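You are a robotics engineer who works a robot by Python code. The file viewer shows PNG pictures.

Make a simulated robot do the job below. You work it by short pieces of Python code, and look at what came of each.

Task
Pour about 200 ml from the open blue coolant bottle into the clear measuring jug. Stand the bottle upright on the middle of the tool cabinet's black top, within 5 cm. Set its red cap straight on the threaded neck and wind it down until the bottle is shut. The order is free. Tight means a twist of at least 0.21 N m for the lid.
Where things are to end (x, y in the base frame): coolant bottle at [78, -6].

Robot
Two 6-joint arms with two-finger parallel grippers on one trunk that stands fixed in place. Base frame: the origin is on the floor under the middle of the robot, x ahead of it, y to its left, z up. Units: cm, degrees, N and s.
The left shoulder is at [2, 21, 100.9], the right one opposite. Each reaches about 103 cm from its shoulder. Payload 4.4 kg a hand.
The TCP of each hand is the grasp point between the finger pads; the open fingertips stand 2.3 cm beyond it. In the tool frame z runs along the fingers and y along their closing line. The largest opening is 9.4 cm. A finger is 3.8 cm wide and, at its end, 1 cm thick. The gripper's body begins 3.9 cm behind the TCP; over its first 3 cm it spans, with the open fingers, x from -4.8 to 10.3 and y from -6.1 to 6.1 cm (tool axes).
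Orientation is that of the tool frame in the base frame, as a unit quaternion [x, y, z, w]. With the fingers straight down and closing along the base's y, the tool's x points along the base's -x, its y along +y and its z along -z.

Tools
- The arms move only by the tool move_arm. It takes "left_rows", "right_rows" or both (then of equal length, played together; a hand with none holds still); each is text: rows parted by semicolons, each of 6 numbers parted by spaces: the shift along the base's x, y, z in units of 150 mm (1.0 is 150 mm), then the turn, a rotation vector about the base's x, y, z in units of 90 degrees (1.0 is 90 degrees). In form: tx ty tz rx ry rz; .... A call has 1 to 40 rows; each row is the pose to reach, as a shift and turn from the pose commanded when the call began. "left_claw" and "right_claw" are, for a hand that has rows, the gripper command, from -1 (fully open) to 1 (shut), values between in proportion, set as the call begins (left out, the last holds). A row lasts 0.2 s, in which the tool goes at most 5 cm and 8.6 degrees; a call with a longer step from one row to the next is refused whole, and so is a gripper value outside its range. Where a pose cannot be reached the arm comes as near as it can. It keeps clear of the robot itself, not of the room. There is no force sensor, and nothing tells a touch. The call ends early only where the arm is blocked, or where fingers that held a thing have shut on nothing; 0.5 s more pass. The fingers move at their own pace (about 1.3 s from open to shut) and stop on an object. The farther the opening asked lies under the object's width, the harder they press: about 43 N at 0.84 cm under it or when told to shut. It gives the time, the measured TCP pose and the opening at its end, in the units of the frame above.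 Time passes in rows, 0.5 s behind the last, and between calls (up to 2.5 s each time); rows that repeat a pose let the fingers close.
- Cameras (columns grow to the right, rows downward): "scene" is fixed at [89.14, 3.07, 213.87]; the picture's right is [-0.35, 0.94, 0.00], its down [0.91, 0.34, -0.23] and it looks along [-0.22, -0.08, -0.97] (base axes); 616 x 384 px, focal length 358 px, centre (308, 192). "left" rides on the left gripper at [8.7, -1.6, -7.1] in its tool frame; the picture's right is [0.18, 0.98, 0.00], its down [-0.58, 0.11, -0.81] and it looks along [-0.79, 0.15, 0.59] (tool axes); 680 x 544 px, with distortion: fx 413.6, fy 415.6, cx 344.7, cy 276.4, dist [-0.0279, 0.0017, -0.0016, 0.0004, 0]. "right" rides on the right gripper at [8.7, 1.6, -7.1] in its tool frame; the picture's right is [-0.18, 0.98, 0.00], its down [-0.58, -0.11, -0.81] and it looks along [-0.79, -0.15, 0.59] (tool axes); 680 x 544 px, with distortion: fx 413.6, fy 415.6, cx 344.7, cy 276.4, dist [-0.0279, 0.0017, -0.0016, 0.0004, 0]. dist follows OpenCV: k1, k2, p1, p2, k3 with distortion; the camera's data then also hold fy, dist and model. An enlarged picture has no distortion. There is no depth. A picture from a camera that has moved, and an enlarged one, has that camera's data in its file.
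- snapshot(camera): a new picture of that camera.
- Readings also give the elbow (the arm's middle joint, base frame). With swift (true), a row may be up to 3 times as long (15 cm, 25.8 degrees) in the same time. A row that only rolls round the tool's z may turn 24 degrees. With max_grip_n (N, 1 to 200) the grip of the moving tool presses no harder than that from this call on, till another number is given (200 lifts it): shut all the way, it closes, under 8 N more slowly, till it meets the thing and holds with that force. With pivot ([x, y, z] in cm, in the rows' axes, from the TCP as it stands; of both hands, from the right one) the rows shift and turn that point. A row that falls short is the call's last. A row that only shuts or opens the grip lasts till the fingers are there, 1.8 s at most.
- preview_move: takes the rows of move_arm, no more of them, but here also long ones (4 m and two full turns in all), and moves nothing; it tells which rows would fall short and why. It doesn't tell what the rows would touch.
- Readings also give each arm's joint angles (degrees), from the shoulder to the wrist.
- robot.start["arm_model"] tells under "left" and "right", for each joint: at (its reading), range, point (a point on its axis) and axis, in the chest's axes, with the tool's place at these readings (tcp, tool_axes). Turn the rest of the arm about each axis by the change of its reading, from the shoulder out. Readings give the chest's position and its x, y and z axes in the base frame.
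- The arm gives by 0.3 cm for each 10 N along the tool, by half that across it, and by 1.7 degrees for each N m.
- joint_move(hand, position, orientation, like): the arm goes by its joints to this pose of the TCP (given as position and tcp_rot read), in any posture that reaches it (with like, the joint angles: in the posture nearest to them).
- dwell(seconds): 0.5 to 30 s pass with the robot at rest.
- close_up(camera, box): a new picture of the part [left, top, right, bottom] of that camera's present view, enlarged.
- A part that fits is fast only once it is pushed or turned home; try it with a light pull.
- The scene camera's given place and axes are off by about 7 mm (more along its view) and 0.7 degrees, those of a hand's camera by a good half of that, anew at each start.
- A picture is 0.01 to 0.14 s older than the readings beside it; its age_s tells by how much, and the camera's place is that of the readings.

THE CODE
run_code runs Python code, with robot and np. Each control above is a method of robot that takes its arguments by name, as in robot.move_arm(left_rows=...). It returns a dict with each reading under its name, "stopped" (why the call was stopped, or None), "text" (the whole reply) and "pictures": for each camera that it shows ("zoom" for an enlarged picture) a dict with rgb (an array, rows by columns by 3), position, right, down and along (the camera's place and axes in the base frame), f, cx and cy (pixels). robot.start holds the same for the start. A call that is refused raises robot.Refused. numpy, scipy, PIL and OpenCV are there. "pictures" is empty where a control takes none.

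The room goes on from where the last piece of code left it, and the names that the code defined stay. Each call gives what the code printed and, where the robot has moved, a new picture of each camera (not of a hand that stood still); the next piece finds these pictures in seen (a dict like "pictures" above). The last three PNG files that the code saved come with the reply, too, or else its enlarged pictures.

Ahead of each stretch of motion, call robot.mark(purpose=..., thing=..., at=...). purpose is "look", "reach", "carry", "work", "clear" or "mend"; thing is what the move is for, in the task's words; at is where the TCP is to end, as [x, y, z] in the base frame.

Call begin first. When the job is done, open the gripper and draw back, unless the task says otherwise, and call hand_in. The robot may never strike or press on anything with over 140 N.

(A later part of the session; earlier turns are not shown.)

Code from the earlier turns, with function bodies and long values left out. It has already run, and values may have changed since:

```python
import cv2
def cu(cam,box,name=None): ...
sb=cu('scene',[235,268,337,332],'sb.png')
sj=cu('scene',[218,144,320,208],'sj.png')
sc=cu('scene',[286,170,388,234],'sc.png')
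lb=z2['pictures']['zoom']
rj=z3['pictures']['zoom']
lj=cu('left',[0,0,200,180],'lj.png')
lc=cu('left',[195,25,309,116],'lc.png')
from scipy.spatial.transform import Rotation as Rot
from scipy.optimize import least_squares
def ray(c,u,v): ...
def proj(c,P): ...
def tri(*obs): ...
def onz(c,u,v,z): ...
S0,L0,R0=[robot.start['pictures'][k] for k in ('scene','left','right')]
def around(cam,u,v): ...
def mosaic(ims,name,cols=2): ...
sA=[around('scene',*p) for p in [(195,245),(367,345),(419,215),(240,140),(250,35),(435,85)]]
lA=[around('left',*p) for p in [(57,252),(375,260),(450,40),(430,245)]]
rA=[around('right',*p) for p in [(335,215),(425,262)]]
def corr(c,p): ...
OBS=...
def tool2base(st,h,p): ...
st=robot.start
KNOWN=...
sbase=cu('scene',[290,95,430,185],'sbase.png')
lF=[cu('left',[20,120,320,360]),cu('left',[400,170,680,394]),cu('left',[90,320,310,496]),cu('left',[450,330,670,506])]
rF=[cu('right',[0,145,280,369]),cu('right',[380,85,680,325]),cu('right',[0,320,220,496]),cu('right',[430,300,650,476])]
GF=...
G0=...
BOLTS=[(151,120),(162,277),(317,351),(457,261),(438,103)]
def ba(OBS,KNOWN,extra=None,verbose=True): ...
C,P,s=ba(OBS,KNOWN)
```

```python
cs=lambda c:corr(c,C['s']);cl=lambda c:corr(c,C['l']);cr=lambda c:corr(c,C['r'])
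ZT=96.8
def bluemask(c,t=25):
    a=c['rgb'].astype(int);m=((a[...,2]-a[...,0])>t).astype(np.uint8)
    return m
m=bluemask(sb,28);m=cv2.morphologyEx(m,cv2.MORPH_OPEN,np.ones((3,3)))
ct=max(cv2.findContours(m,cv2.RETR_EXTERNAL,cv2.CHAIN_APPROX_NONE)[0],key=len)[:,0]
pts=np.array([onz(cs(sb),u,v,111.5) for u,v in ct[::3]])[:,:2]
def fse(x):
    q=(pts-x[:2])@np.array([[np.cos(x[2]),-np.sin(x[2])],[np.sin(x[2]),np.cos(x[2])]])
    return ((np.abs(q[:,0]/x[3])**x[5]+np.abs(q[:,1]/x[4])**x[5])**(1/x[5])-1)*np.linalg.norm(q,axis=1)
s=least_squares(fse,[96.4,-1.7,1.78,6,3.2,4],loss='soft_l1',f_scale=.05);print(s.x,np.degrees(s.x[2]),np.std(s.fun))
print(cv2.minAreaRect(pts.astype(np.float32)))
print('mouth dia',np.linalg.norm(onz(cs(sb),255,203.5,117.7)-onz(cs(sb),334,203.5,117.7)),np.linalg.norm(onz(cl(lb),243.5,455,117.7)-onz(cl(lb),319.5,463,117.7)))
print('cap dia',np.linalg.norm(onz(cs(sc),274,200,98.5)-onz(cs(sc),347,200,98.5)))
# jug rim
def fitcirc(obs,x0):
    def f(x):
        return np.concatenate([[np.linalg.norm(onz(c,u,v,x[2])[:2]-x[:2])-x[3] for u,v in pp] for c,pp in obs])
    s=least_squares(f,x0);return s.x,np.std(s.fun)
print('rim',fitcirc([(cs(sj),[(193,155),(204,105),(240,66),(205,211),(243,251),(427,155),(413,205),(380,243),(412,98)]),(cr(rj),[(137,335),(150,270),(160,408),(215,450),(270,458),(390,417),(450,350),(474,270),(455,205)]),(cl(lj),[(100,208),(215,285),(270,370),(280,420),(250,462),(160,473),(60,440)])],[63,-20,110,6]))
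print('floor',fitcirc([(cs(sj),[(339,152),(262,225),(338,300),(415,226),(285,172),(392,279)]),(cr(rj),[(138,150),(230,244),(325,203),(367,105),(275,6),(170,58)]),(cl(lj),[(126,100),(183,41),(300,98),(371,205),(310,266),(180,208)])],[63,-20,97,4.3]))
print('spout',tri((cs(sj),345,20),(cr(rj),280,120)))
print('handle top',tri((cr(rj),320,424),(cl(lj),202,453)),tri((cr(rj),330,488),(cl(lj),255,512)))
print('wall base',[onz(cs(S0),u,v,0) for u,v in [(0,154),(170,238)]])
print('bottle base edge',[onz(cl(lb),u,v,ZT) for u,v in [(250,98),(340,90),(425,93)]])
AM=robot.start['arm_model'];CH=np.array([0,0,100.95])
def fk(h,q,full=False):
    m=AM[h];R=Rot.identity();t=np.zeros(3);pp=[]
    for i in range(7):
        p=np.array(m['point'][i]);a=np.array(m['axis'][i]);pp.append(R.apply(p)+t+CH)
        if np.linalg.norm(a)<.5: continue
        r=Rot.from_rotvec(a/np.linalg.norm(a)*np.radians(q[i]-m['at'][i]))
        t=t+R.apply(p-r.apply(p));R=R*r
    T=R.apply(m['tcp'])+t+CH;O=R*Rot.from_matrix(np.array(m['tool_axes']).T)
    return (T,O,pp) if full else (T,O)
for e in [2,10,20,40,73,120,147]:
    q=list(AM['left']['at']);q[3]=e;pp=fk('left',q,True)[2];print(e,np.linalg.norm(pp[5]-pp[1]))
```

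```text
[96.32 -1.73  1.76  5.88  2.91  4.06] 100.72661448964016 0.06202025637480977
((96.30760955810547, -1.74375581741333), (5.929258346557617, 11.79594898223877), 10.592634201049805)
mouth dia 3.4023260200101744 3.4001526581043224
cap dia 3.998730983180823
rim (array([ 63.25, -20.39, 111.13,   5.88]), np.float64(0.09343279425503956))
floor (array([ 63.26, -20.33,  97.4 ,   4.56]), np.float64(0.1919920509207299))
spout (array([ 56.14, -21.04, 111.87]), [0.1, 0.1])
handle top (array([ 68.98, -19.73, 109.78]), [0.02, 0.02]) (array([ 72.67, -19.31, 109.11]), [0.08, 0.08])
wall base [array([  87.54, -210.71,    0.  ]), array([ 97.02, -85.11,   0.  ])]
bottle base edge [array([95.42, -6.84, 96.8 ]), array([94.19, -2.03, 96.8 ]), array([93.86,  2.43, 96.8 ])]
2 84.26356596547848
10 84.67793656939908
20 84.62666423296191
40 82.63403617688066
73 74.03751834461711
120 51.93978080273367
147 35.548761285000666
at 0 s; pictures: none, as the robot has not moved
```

```python
IDX=[0,1,3,4,5,6]
def ik(h,T,O,q0):
    rg=np.array(AM[h]['range'])[IDX]
    def f(x):
        q=np.zeros(7);q[IDX]=x;t,o=fk(h,q)
        return np.r_[t-T,(o*O.inv()).as_rotvec()*30]
    s=least_squares(f,np.clip(np.array(q0,float)[IDX],rg[:,0]+.01,rg[:,1]-.01),bounds=(rg[:,0],rg[:,1]),xtol=1e-6,ftol=1e-6,max_nfev=60)
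    q=np.zeros(7);q[IDX]=s.x;return q,np.linalg.norm(s.fun)
def ikall(h,T,O):
    out=[]
    for j5 in (-120,-40,40,120):
        for j6 in (-60,60):
            for j7 in (-100,100):
                q,e=ik(h,T,O,[-20,50,0,60,j5,j6,j7])
                if e<.05 and not any(np.abs(q-o).max()<2 for o in out): out.append(q)
    return out
def side(yaw,pitch,up=True):
    y,p=np.radians([yaw,pitch]);z=np.array([np.cos(y)*np.cos(p),np.sin(y)*np.cos(p),-np.sin(p)])
    x=np.array([np.cos(y)*np.sin(p),np.sin(y)*np.sin(p),np.cos(p)])*(1 if up else -1)
    return Rot.from_matrix(np.c_[x,np.cross(z,x),z])
hv=lambda a:np.array([np.cos(np.radians(a)),np.sin(np.radians(a)),0])
cB=np.array([96.33,-1.73,ZT])
for up,pit,hh,yaw in [(True,10,8.5,-57),(False,20,10,-54)]:
    print('up',up)
    print(' grasp',ikall('left',cB+[0,0,hh]-2.8*hv(yaw),side(yaw,pit,up)))
    print(' pre-pour',ikall('left',np.array([74,-9,112.]),side(-55,pit,up)))
    print(' pour',ikall('left',np.array([72,-11,118.]),Rot.from_rotvec(hv(-55)*np.radians(88))*side(-55,pit,up)))
    print(' place',ikall('left',np.array([76,-6,ZT+hh])-2.8*hv(-60),side(-60,pit,up)))
def down(yaw): # yaw: direction of the tool's x
    x=hv(yaw);z=np.array([0,0,-1.]);return Rot.from_matrix(np.c_[x,np.cross(z,x),z])
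for T in ([62.8,2.2,99.5],[78,-6,121.5],[76,-6,121.5],[75.5,-6.5,121.5],[75,-6.5,122]): print(T,ikall('right',np.array(T),down(180)))
lm=cu('left',[0,50,114,141],'lm.png')
rm=cu('right',[370,30,484,121],'rm.png')
```

```text
up True
 grasp [array([  -4.43,   71.01,    0.  ,   44.99, -101.96,  -43.45, -112.76]), array([ -8.25,  77.38,   0.  ,  11.98,  54.33,  51.06, 102.75])]
 pre-pour [array([ -21.41,   42.79,    0.  ,   99.94,  -51.35,  -34.63, -160.87]), array([-17.04,  44.31,   0.  ,  78.83,  94.42,  30.24,  55.72])]
 pour [array([-28.75,  39.57,   0.  , 100.49, -23.23, -37.56,  92.62]), array([-18.61,  40.49,   0.  ,  86.72, 129.83,  31.56, -63.37])]
 place [array([ -12.92,   45.8 ,    0.  ,  102.28,  -63.37,  -43.27, -159.04]), array([-10.02,  47.5 ,   0.  ,  79.87,  90.94,  40.15,  52.1 ])]
up False
 grasp [array([  -4.8 ,   69.67,    0.  ,   41.05, -121.19,  -39.88,   85.91]), array([-11.13,  76.29,   0.  ,  10.73,  37.89,  51.25, -63.31])]
 pre-pour [array([-21.47,  41.64,   0.  ,  98.51, -63.8 , -24.11,  31.11]), array([-20.99,  43.38,   0.  ,  76.69,  68.64,  23.58, -97.77])]
 pour [array([ -32.04,   39.72,    0.  ,   98.25,   -1.83,  -35.97, -103.56]), array([-19.47,  40.07,   0.  ,  92.85, 154.94,  33.11,  93.68])]
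 place [array([-13.53,  43.28,   0.  , 100.67, -75.07, -32.5 ,  32.93]), array([ -13.88,   45.13,    0.  ,   77.9 ,   71.73,   32.89, -107.78])]
[62.8, 2.2, 99.5] [array([-29.86,  45.46,   0.  ,  91.56, -21.23,  55.2 ,  43.94]), array([ -18.56,   46.17,    0.  ,   82.66,  157.89,  -59.74, -148.76])]
[78, -6, 121.5] []
[76, -6, 121.5] [array([-25.02,  60.45,   0.  ,  21.82, -18.82, 105.67,  21.16])]
[75.5, -6.5, 121.5] [array([-24.87,  56.81,   0.  ,  29.36, -18.54, 101.93,  22.31]), array([ -15.11,   60.11,    0.  ,   14.78,  159.45, -109.34, -171.05])]
[75, -6.5, 122] [array([-25.14,  55.49,   0.  ,  31.42, -18.45, 101.32,  22.81]), array([ -15.32,   58.1 ,    0.  ,   18.48,  159.66, -107.84, -170.22])]
at 0 s; pictures: lm.png, rm.png
```

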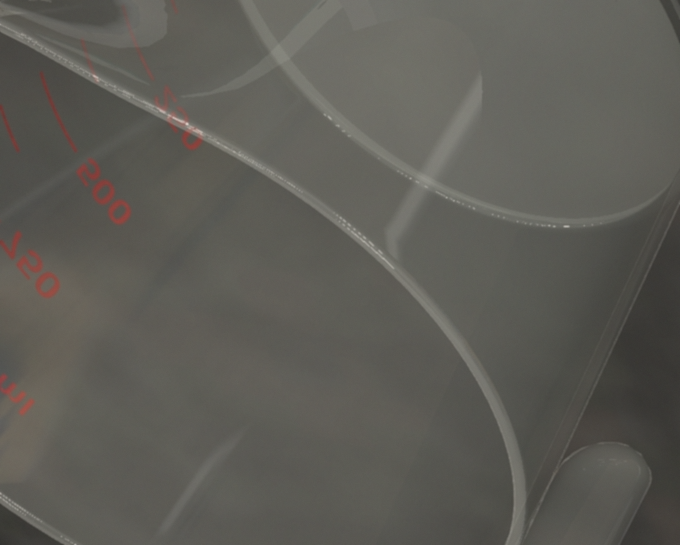

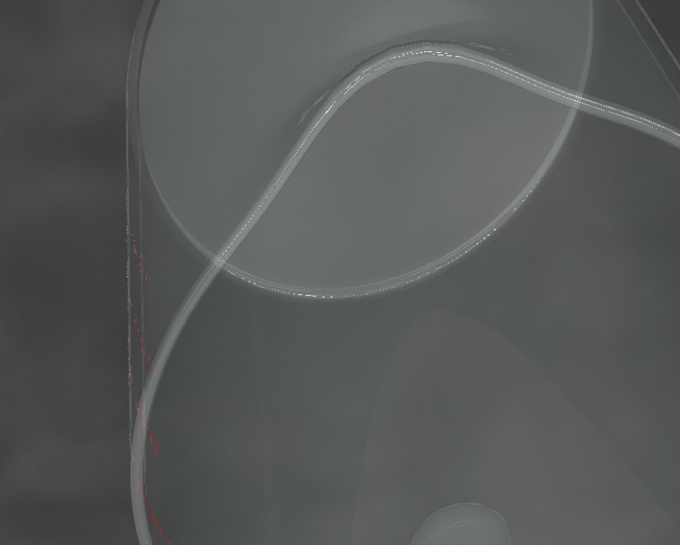

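```python
JC=np.array([63.25,-20.36])
def rout(z): return 4.85+(z-ZT)*(5.98-4.85)/(111.13-ZT)
print('outer base',fitcirc([(cs(sj),[(339,144),(254,228),(338,309),(423,226)]),(cr(rj),[(132,150),(165,53)]),(cl(lj),[(185,32),(305,92),(378,205)])],[63,-20,97,4.8]))
from scipy.optimize import brentq
def oncone(c,u,v,rf,far=True):
    o,d=ray(c,u,v);t0=np.dot(JC-o[:2],d[:2])/np.dot(d[:2],d[:2])
    g=lambda t:np.linalg.norm((o+t*d)[:2]-JC)-rf((o+t*d)[2])
    return o+d*(brentq(g,t0,t0+15) if far else brentq(g,t0-15,t0))
for n,p in [('250',(154,81)),('500',(76,152)),('625',(19,152)),('250t',(180,122)),('500t',(104,192)),('750t',(31,266)),('1000t',(15,395))]: print(n,oncone(cl(lm),*p,rout))
def armpts(h,q):
    T,O,pp=fk(h,q,True);q2=np.array(q,float);q2[4]+=180
    w2=fk(h,q2,True)[2][5]
    return np.array([pp[1],pp[3],pp[4],(pp[5]+w2)/2,pp[5],T])
for q in ([-4.43,71.01,0,44.99,-101.96,-43.45,-112.76],[-8.25,77.38,0,11.98,54.33,51.06,102.75],[-17.04,44.31,0,78.83,94.42,30.24,55.72],[-10.02,47.5,0,79.87,90.94,40.15,52.1],[-12.92,45.8,0,102.28,-63.37,-43.27,-159.04],[-4.8,69.67,0,41.05,-121.19,-39.88,85.91]):
    print(q);print(armpts('left',q)[1:].ravel())
cu('scene',[370,0,590,137],'arm.png');cu('scene',[200,0,420,137],'arm2.png');
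```

```text
outer base (array([ 63.21, -20.36,  97.24,   4.88]), np.float64(0.14395784359963165))
250 [ 63.61 -25.49 100.49]
500 [ 63.63 -25.72 103.46]
625 [ 62.93 -25.83 104.82]
250t [ 64.47 -25.36 100.52]
500t [ 64.48 -25.59 103.47]
750t [ 64.56 -25.8  106.23]
1000t [ 65.82 -25.56 108.8 ]
[-4.43, 71.01, 0, 44.99, -101.96, -43.45, -112.76]
[ 47.41  21.54 112.81  59.82  20.12 111.73  82.4   14.69 101.95  85.31  15.23 108.37  94.8    0.61 105.31]
[-8.25, 77.38, 0, 11.98, 54.33, 51.06, 102.75]
[ 48.04  16.82 109.08  59.72  16.68 113.64  84.65  13.38 115.15  85.31  15.23 108.36  94.8    0.61 105.3 ]
[-17.04, 44.31, 0, 78.83, 94.42, 30.24, 55.72]
[ 36.03  21.65 133.27  47.67  17.26 131.64  67.84   6.73 120.82  64.     5.28 115.07  74.    -9.   112.01]
[-10.02, 47.5, 0, 79.87, 90.94, 40.15, 52.1]
[ 38.68  24.67 130.01  50.4   21.37 127.03  70.12  12.86 113.86  65.88  11.52 108.37  74.6   -3.57 105.31]
[-12.92, 45.8, 0, 102.28, -63.37, -43.27, -159.04]
[ 37.46  23.49 131.6   46.97  18.74 124.94  59.95   8.6  105.88  65.88  11.52 108.36  74.6   -3.57 105.3 ]
[-4.8, 69.67, 0, 41.05, -121.19, -39.88, 85.91]
[ 47.11  21.65 113.9   59.6   20.55 113.93  83.09  15.64 106.23  84.91  13.99 112.86  94.68   0.53 106.79]
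at 0 s; pictures: arm.png, arm2.png
```

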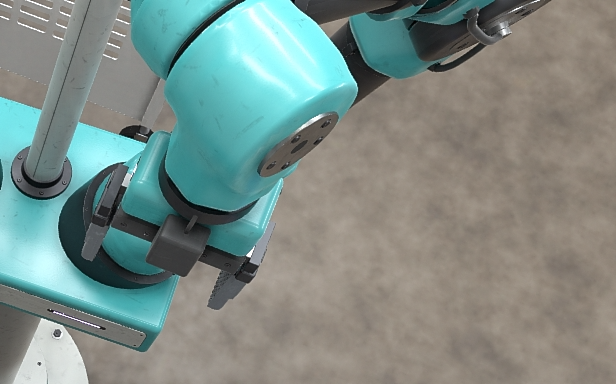

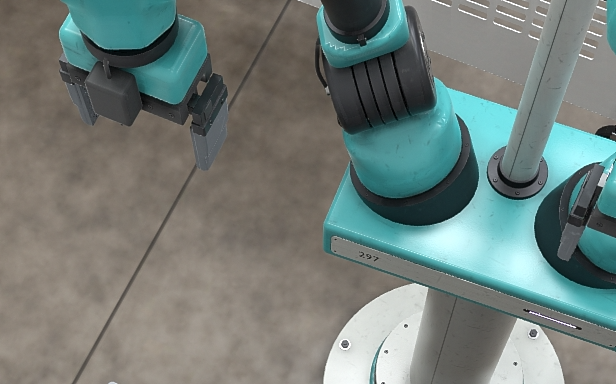

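```python
CMD={h:[np.array(AM[h]['tcp'])+[0,0,100.94],Rot.from_matrix(np.array(AM[h]['tool_axes']).T)] for h in ('left','right')}
from math import comb
def bez(pts,s):
    n=len(pts)-1;return sum(comb(n,i)*s**i*(1-s)**(n-i)*np.array(p,float) for i,p in enumerate(pts))
def slerp(a,b,s): return Rot.from_rotvec((b*a.inv()).as_rotvec()*s)*a
def ss(s): s=np.clip(s,0,1);return s*s*(3-2*s)
def timed(fn,vmax=4.0,wmax=7.5,n=None,ramp=0.3,nmin=3):
    S=np.linspace(0,1,201);PP=[fn(s) for s in S]
    d=np.array([max(np.linalg.norm(b[0]-a[0])/vmax,np.degrees((b[1]*a[1].inv()).magnitude())/wmax) for a,b in zip(PP,PP[1:])])
    L=np.r_[0,np.cumsum(d+1e-9)]
    if n is None: n=max(nmin,int(np.ceil(L[-1]/(1-ramp))))
    t=np.linspace(0,1,1001);v=ss(t/ramp)*ss((1-t)/ramp)+0.05;u=np.cumsum(v);u=(u-u[0])/(u[-1]-u[0])
    return [fn(float(np.interp(np.interp(k/n,t,u)*L[-1],L,S))) for k in range(1,n+1)]
def rows(h,poses):
    T0,O0=CMD[h]
    return '; '.join(' '.join('%.5f'%x for x in np.r_[(T-T0)/15,np.degrees((O*O0.inv()).as_rotvec())/90]) for T,O in poses)
claw=lambda w:float(np.clip(1-2*w/9.4,-1,1))
LOG=[]
def err(r,h):
    return np.array(r[h+'_position'])-CMD[h][0],np.degrees((Rot.from_quat(r[h+'_tcp_rot'])*CMD[h][1].inv()).as_rotvec())
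def go(left=None,right=None,**kw):
    global last
    a={}
    if left and right:
        n=max(len(left),len(right));left=left+[left[-1]]*(n-len(left));right=right+[right[-1]]*(n-len(right))
    for h,p in (('left',left),('right',right)):
        if p: a[h+'_rows']=rows(h,p)
    r=robot.move_arm(**a,**kw);last=r
    for h,p in (('left',left),('right',right)):
        if p:
            CMD[h]=[np.array(p[-1][0],float),p[-1][1]]
            print('t',r['t'],h,np.array(r[h+'_position']),'err',*err(r,h),'w',r[h+'_gripper_width'],'q',r[h+'_joint angles'])
    if r['stopped']: print('STOPPED',r['text'])
    LOG.append({k:v for k,v in r.items() if k!='pictures'})
    return r
def pv(h,poses):
    print(robot.preview_move(**{h+'_rows':rows(h,poses)})['text'])
def chain(h,poses,q):
    out=[]
    for T,O in poses:
        q,e=ik(h,T,O,q);out.append(np.r_[q,e])
    return np.array(out)
cap=np.array([62.77,2.22,99.1])
T0,O0=CMD['right'];Tp=cap+[0,0,7]
pR=timed(lambda s:(bez([T0,T0+[8,14,-4],Tp+[0,0,16],Tp],s),slerp(O0,down(240),s)))
print(len(pR));pv('right',pR)
Q=chain('right',pR,AM['right']['at'])
for p,q in list(zip(pR,Q))[::3]: print(p[0],q,armpts('right',q[:7])[[1,3]].ravel())
for yaw in (-56,-57.5,-59):
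    print(yaw);T0,O0=CMD['left'];Tg=cB+[0,0,8.5]-2.8*hv(yaw)
    pL=timed(lambda s:(bez([T0,T0+[20,5,-5],Tg-20*hv(yaw)+[0,0,4],Tg],s),slerp(O0,side(yaw,10),min(1,s/0.8))))
    print(len(pL));pv('left',pL)
print(chain('left',pL,AM['left']['at']))
```

```text
20
every row is in reach
[ 45.35 -27.48 144.17] [-27.19   7.66   0.    70.81 -18.93 109.96  25.     0.  ] [ 11.16 -32.25 145.58  42.71 -20.94 161.87]
[ 47.62 -23.53 142.66] [-29.34  10.82   0.    70.98 -18.26 107.48  22.35   0.  ] [ 13.16 -30.55 145.52  44.61 -17.15 160.36]
[ 52.38 -15.35 137.48] [-32.3   17.84   0.    72.79 -17.11  99.96  15.68   0.  ] [ 17.41 -26.64 144.92  48.75  -9.3  155.19]
[ 56.8   -7.82 130.07] [-33.68  25.49   0.    75.37 -16.58  90.56   7.46   0.  ] [ 21.82 -22.42 143.47  52.74  -2.06 147.77]
[ 60.38  -1.79 121.01] [-33.8   33.22   0.    78.47 -16.8   80.23  -2.08   0.  ] [ 26.13 -18.43 141.13  56.     3.74 138.71]
[ 62.48   1.74 111.08] [-32.71  39.82   0.    83.22 -17.99  69.09 -12.53   0.  ] [ 29.85 -15.58 138.35  57.86   7.06 128.78]
[ 62.77   2.22 106.37] [-31.71  42.12   0.    86.58 -19.03  63.47 -17.55   0.  ] [ 31.27 -14.93 137.15  58.04   7.45 124.07]
-56
32
every row is in reach
-57.5
31
every row is in reach
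-59
31
left hand would fall short: row 31 (row 31: joint 3 at its end (1 is at the shoulder); short by 0.4 cm and 0.0 degrees; another posture of the arm reaches the last pose)
[[-42.56  11.67   0.    73.03 -15.14 108.5   36.38   0.  ]
 [-42.07  11.93   0.    72.57 -14.65 108.48  36.65   0.  ]
 [-41.16  12.44   0.    71.71 -13.74 108.42  37.15   0.  ]
 [-39.7   13.25   0.    70.37 -12.25 108.31  37.99   0.  ]
 [-37.66  14.41   0.    68.53 -10.1  108.11  39.24   0.  ]
 [-35.07  15.94   0.    66.28  -7.25 107.74  40.95   0.  ]
 [-32.03  17.8    0.    63.76  -3.73 107.12  43.15   0.  ]
 [-28.71  19.94   0.    61.18   0.33 106.17  45.81   0.  ]
 [-25.31  22.24   0.    58.75   4.73 104.81  48.79   0.  ]
 [-22.06  24.59   0.    56.63   9.21 103.05  51.91   0.  ]
 [-19.05  26.93   0.    54.87  13.63 100.89  55.05   0.  ]
 [-16.28  29.25   0.    53.46  17.97  98.35  58.16   0.  ]
 [-13.77  31.56   0.    52.34  22.22  95.44  61.19   0.  ]
 [-11.52  33.87   0.    51.47  26.38  92.19  64.11   0.  ]
 [ -9.53  36.17   0.    50.82  30.47  88.61  66.89   0.  ]
 [ -7.81  38.46   0.    50.33  34.5   84.76  69.53   0.  ]
 [ -6.35  40.76   0.    49.96  38.5   80.66  72.01   0.  ]
 [ -5.16  43.06   0.    49.65  42.5   76.35  74.34   0.  ]
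 [ -4.24  45.36   0.    49.37  46.55  71.85  76.51   0.  ]
 [ -3.59  47.66   0.    49.07  50.67  67.19  78.53   0.  ]
 [ -3.2   49.96   0.    48.7   54.89  62.4   80.39   0.  ]
 [ -3.07  52.26   0.    48.23  59.24  57.48  82.1    0.  ]
 [ -3.21  54.5    0.    47.61  63.65  52.57  83.63   0.  ]
 [ -3.79  58.3    0.    43.36  64.61  50.62  85.69   0.  ]
 [ -4.68  63.07   0.    36.33  62.81  50.82  88.8    0.  ]
 [ -5.63  67.5    0.    29.22  60.67  51.27  92.4    0.  ]
 [ -6.49  71.53   0.    22.21  58.37  52.04  96.24   0.  ]
 [ -7.19  75.22   0.    15.29  56.03  53.2  100.13   0.  ]
 [ -7.72  79.1    0.     7.48  53.48  55.03 104.46   0.  ]
 [ -8.03  81.46   0.     2.69  51.99  56.14 107.05   0.15]
 [ -8.14  81.55   0.     2.67  51.96  55.92 107.06   0.25]]
at 0 s; pictures: scene
```

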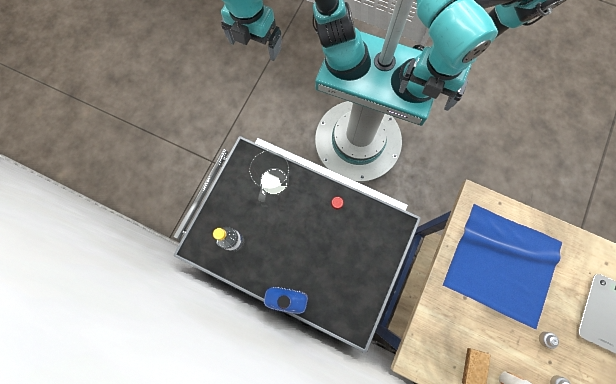

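```python
T0,O0=CMD['right'];Tp=cap+[0,0,6]
pR=timed(lambda s:(bez([T0,T0+[8,9,-9],Tp+[0,-1,13],Tp],s),slerp(O0,down(240),s)))
robot.mark(purpose='reach',thing='red cap',at=[62.8,2.2,99.5])
r=go(right=pR,right_claw=claw(6.5))
c1=cu('right',[200,0,480,224],'c1.png')
print(proj(cr(c1),cap))
```

```text
t 4.5 right [ 62.79   2.12 105.01] err [ 0.02 -0.1  -0.09] [ 0.14  0.21 -0.1 ] w 6.51 q [-31.3, 42.6, 0.0, 87.7, -19.2, 62.0, -17.8]
[[332.69 290.8 ]]
at 4 s; pictures: scene, right, c1.png
```

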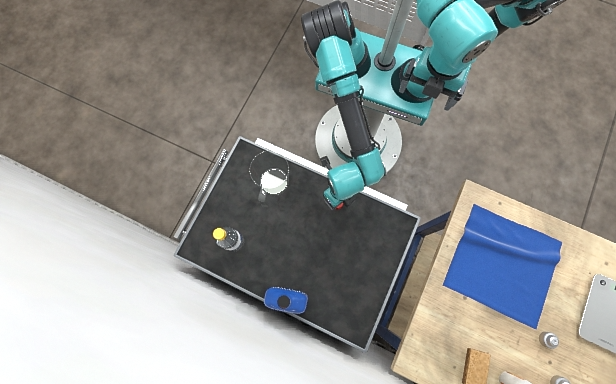

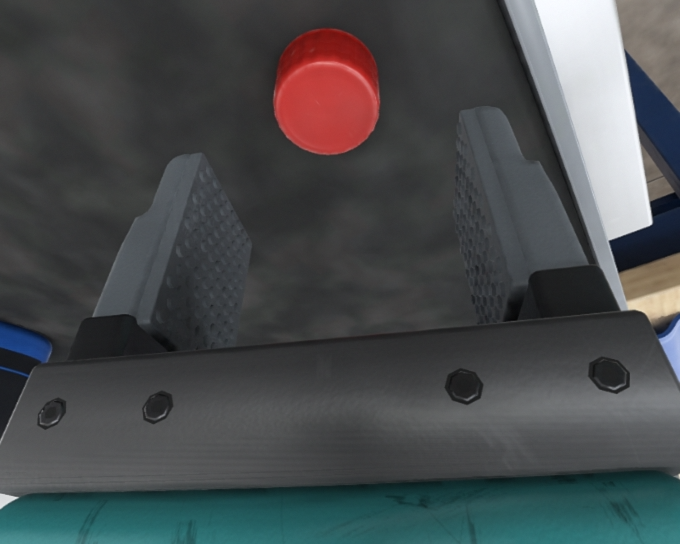

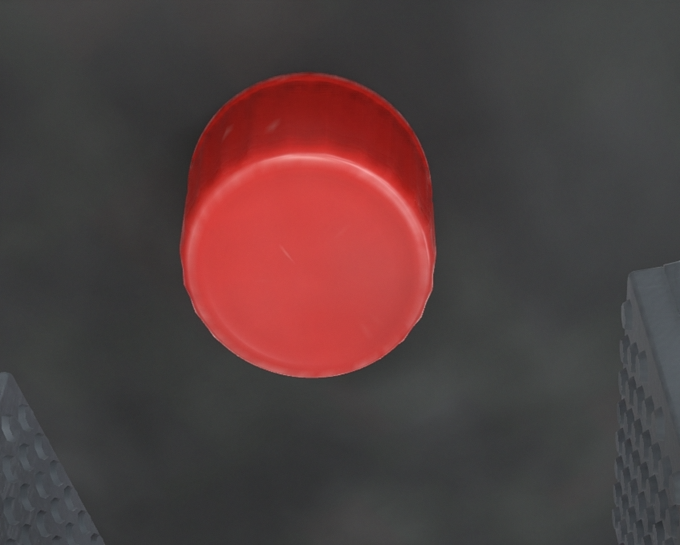

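```python
def redct(c,t=30):
    a=c['rgb'].astype(int);m=((a[...,0]-a[...,1])>t).astype(np.uint8)
    return max(cv2.findContours(m,cv2.RETR_EXTERNAL,cv2.CHAIN_APPROX_NONE)[0],key=len)[:,0].astype(float)
AN=np.linspace(0,2*np.pi,72,endpoint=False);DIRS=np.c_[np.cos(AN),np.sin(AN)]
def circ(x,y,z,r): return np.c_[x+r*DIRS[:,0],y+r*DIRS[:,1],np.full(72,z)]
def sup(p): return (p@DIRS[::2].T).max(0)
def capres(x,c,ct): return sup(proj(c,np.r_[circ(x[0],x[1],x[2],x[4]),circ(x[0],x[1],x[3],x[4])]))-sup(ct)
views=[(cr(c1),redct(c1,50)),(cl(lc),redct(lc,65)),(cs(sc),redct(sc,50))]
s=least_squares(lambda x:np.concatenate([capres(x,*v) for v in views]),[62.8,2.2,96.8,99,2]);print(s.x,np.std(s.fun))
for rr in (1.98,2.0,2.02,2.05):
    s=least_squares(lambda x:capres([*x,rr],*views[0]),[62.8,2.2,96.8,99]);print(rr,s.x,np.std(s.fun))
for v in views[1:]:
    s=least_squares(lambda x:capres([x[0],x[1],96.6,x[2],x[3]],*v),[62.8,2.2,99,2]);print(s.x.round(3).tolist(),np.std(s.fun))
OBS+=[('cap','r',c1,309,268,5)]
c2=cu('right',[440,0,680,240],'c2.png')
C,P,s=ba(OBS,KNOWN)
```

```text
[63.08  2.07 96.44 98.44  1.96] 4.139507100616792
1.98 [63.16  2.09 96.25 98.29] 1.0203468343270041
2.0 [63.22  2.15 96.09 98.15] 1.0203468345824787
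2.02 [63.28  2.21 95.92 98.01] 1.0203468346971045
2.05 [63.37  2.31 95.68 97.8 ] 1.0203468346880005
[63.028, 2.168, 98.573, 1.939] 0.5275408160875602
[62.626, 2.139, 98.463, 1.922] 0.27858537764055374
cost 34.76607668549794 max 2.3668813819688808 63 167
s [ 0.55 -1.24 -0.27 -0.07 -0.99 -0.4 ] [0.2  0.34 0.26 0.19 0.09 0.1 ]
l [-0.39 -0.22 -0.58 -0.27 -0.21  0.02] [0.02 0.06 0.09 0.1  0.09 0.05]
r [ 0.18  0.44  0.44  0.17  0.49 -0.08] [0.02 0.06 0.09 0.11 0.08 0.06]
FLb [102.55  25.24  96.34] [0.23 0.16 0.27]
FLt [102.55  25.26  97.37] [0.22 0.16 0.27]
FRb [ 97.38 -40.58  96.34] [0.24 0.13 0.27]
FRt [ 97.38 -40.61  97.37] [0.24 0.13 0.26]
NLt [58.55 28.7  97.37] [0.1  0.13 0.27]
NRt [ 53.37 -37.17  97.37] [0.13 0.14 0.27]
bench [106.14  37.07  90.35] [0.33 0.26 0.43]
cap [63.07  2.13 98.43] [0.1  0.07 0.2 ]
hand [54.16 24.93 93.22] [0.14 0.15 0.42]
jugb [ 63.24 -20.45  96.65] [0.14 0.1  0.29]
mouth [ 96.71  -1.74 117.46] [0.2  0.09 0.2 ]
yel [ 86.59 -24.7  118.03] [0.18 0.08 0.17]
bo [ 2.66  3.96 -4.97] [0.05 0.04 0.08]
bi [ 2.66  2.17 -4.97] [0.05 0.02 0.08]
tn [1.87 4.82 2.21] [0.03 0.03 0.06]
tf [-1.87  4.83  2.19] [0.03 0.04 0.07]
rn [ 1.86  4.81 -3.  ] [0.04 0.04 0.07]
st [ 1.89  6.07 -0.01] [0.06 0.06 0.08]
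base [-0.26 -0.01  3.03] [0.79 0.1  1.48]
base2 [24.68  2.06  0.  ] [0.21 0.26 1.  ]
at 4 s; pictures: c2.png
```

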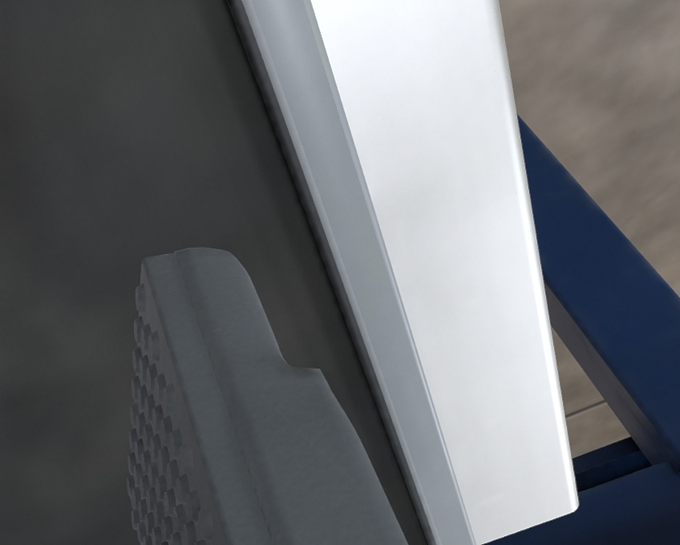

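```python
ZT=96.4
views=[(cr(c1),redct(c1,50)),(cl(lc),redct(lc,65)),(cs(sc),redct(sc,50))]
s=least_squares(lambda x:np.concatenate([capres(x,*v)*w for v,w in zip(views,(1,.5,.5))]),[62.8,2.2,96.8,99,2]);print(s.x,np.std(s.fun))
def line(h,T,O=None,**kw):
    T0,O0=CMD[h];O=O0 if O is None else O;T=np.array(T,float)
    return timed(lambda s:(T0+(T-T0)*s,slerp(O0,O,s)),**kw)
hold=lambda h,n=1:[(CMD[h][0].copy(),CMD[h][1])]*n
r=go(right=line('right',[63.05,2.1,99.12],vmax=2.2))
r=go(right=hold('right'),right_claw=1,max_grip_n=25)
c3=cu('right',[180,60,500,316],'c3.png')
```

```text
[63.17  2.1  96.25 98.3   1.97] 1.447139110157923
t 5.6 right [63.14  2.27 99.05] err [ 0.09  0.17 -0.07] [ 0.14  0.21 -0.1 ] w 6.51 q [-29.6, 45.9, 0.0, 91.1, -21.1, 55.3, -16.4]
t 7.1 right [63.14  2.27 99.05] err [ 0.09  0.17 -0.07] [ 0.14  0.21 -0.1 ] w 3.86 q [-29.6, 45.9, 0.0, 91.1, -21.1, 55.2, -16.4]
at 7 s; pictures: scene, right, c3.png
```

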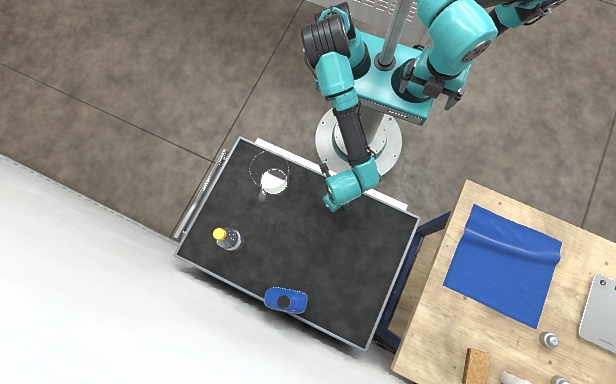

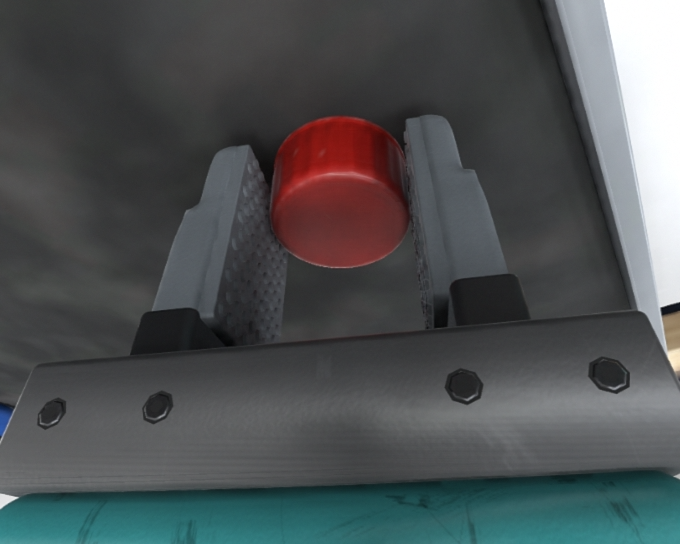

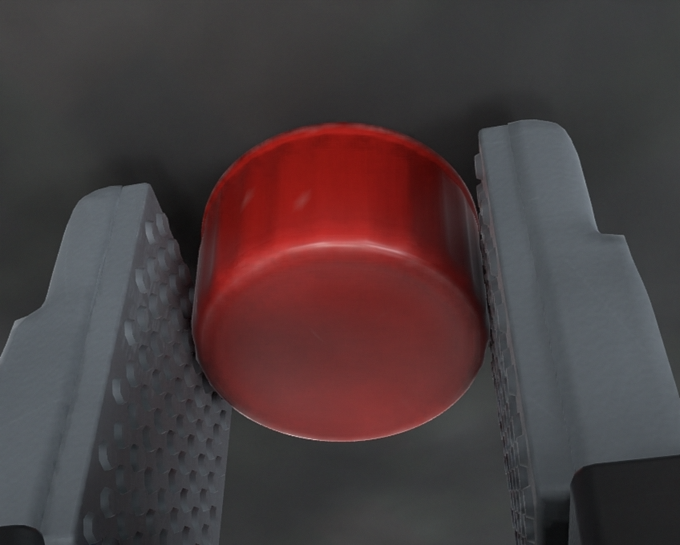

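```python
def intool(c,st,h):
    c=dict(c);Ri=Rot.from_quat(st[h+'_tcp_rot']).inv()
    c['position']=Ri.apply(np.array(c['position'])-st[h+'_position'])
    for k in ('right','down','along'): c[k]=Ri.apply(c[k])
    return c
ct3=redct(c3,35);c3t=intool(cr(c3),last,'right')
for rr in (1.94,1.97,2.0):
    s=least_squares(lambda x:capres([*x,rr],c3t,ct3),[0,0,2.7,.7]);print(rr,s.x,np.std(s.fun))
RT=intool(cr(seen['right']),last,'right');Rcap=seen['right']
def camat(ct,T,O):
    c=dict(ct);c['position']=T+O.apply(ct['position'])
    for k in ('right','down','along'): c[k]=O.apply(ct[k])
    return c
print('rim',fitcirc([(cs(sj),[(193,155),(204,105),(240,66),(205,211),(243,251),(427,155),(413,205),(380,243),(412,98)]),(cr(rj),[(137,335),(150,270),(160,408),(215,450),(270,458),(390,417),(450,350),(474,270),(455,205)]),(cl(lj),[(100,208),(215,285),(270,370),(280,420),(250,462),(160,473),(60,440)])],[63,-20,110,6]))
JC=np.array([63.4,-20.45])
ims=[]
for T,yaw in [((56,-38,122),300),((54,-35,125),300),((50,-33,126),285),((58,-38,128),320)]:
    c=camat(RT,np.array(T,float),down(yaw));im=Rcap['rgb'].copy()
    for z,rr,col in [(96.7,4.7,(255,255,255)),(99.6,4.9,(255,128,0)),(110.8,5.9,(255,255,0)),(114,.5,(0,128,255))]:
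        cv2.polylines(im,[proj(c,circ(*JC,z,rr)).astype(np.int32)],True,col,1)
    ims.append(im)
mosaic(ims,'plan.png')
```

```text
1.94 [-0.13  0.1   3.32  0.92] 3.9497327600220515
1.97 [-0.26  0.08  3.49  1.05] 3.9497327714859494
2.0 [-0.39  0.05  3.65  1.18] 3.9497327885856235
rim (array([ 63.42, -20.46, 110.89,   5.89]), np.float64(0.07769624077993938))
at 7 s; pictures: plan.png
```

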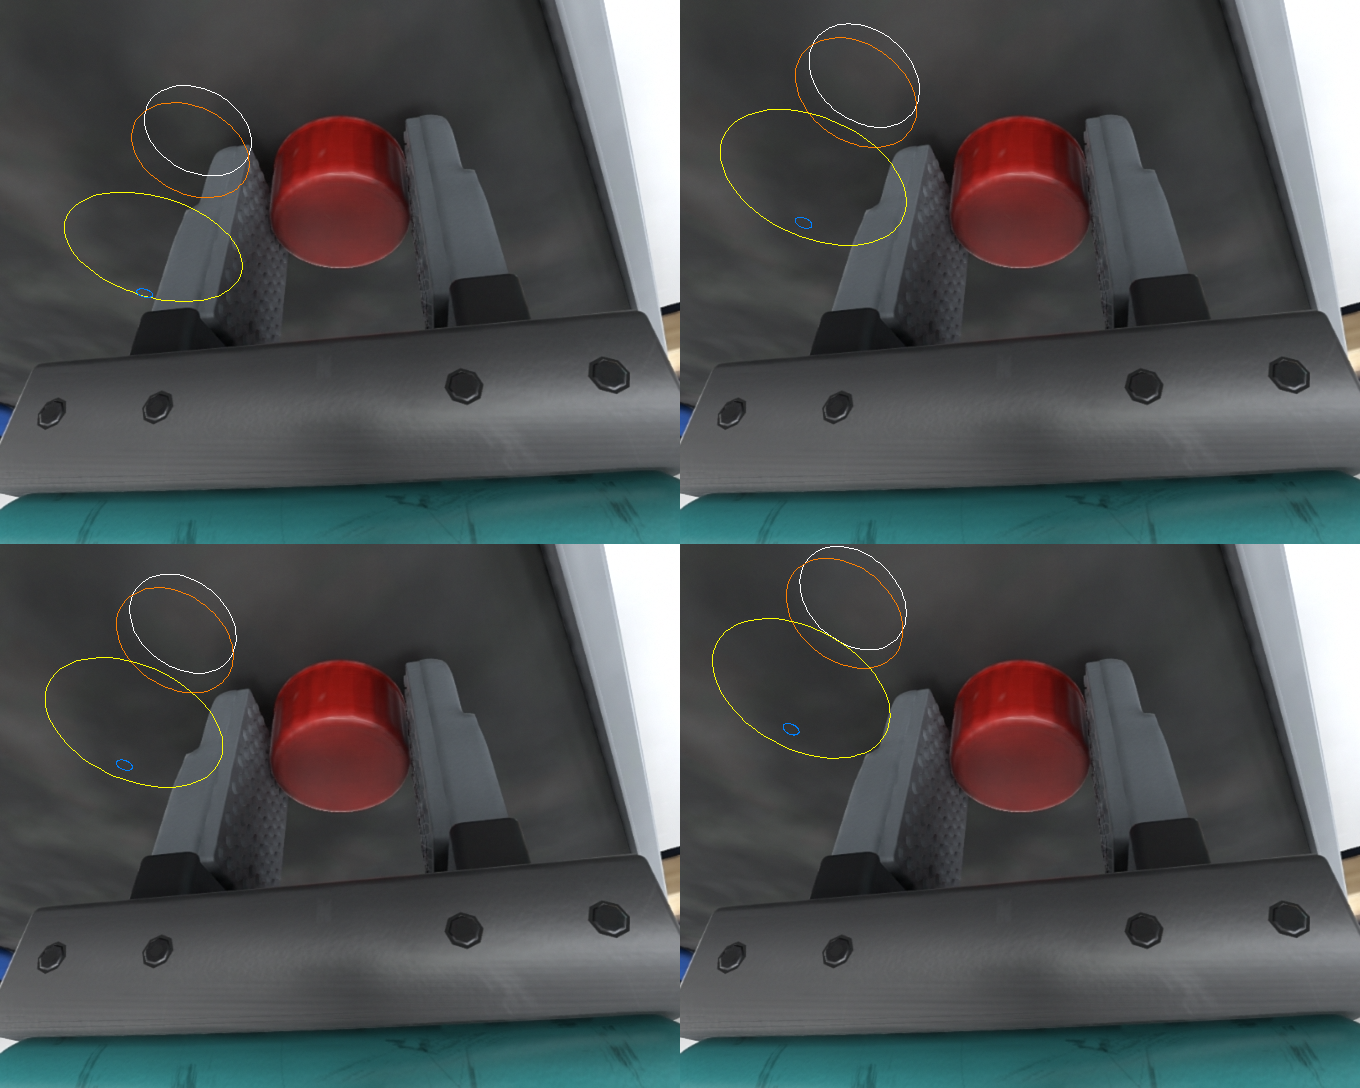

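```python
T0,O0=CMD['right'];Tw=np.array([52,-33,123.])
pR=timed(lambda s:(bez([T0,T0+[0,0,20],T0+[-5,-5,27],Tw],s),slerp(O0,down(298),ss(s))))
pv('right',pR)
for p in pR: print(p[0],end=' ')
robot.mark(purpose='carry',thing='red cap',at=Tw.tolist())
r=go(right=pR)
je=cu('right',[0,0,320,256],'je.png')
je2=cu('right',[70,25,270,185],'je2.png')
c4=cu('right',[230,100,450,276],'c4.png')
```

```text
every row is in reach
[63.05  2.1  99.4 ] [ 63.05   2.1  100.17] [ 63.02   2.07 101.73] [ 62.93   1.96 104.19] [ 62.71   1.67 107.42] [ 62.28   1.02 111.07] [ 61.59  -0.19 114.63] [ 60.75  -1.91 117.49] [ 59.82  -4.1  119.68] [ 58.76  -6.91 121.38] [ 57.61 -10.33 122.59] [ 56.53 -13.93 123.29] [ 55.52 -17.61 123.63] [ 54.58 -21.32 123.71] [ 53.72 -24.95 123.62] [ 53.02 -28.1  123.43] [ 52.52 -30.48 123.24] [ 52.2 -32.  123.1] [ 52.05 -32.73 123.03] [ 52. -33. 123.] t 11.4 right [ 52.05 -33.08 122.88] err [ 0.05 -0.08 -0.12] [ 0.29 -0.18 -0.26] w 3.86 q [-10.2, 10.1, 0.0, 95.6, -19.9, 78.6, -102.9]
at 11 s; pictures: scene, right, je.png, je2.png, c4.png
```

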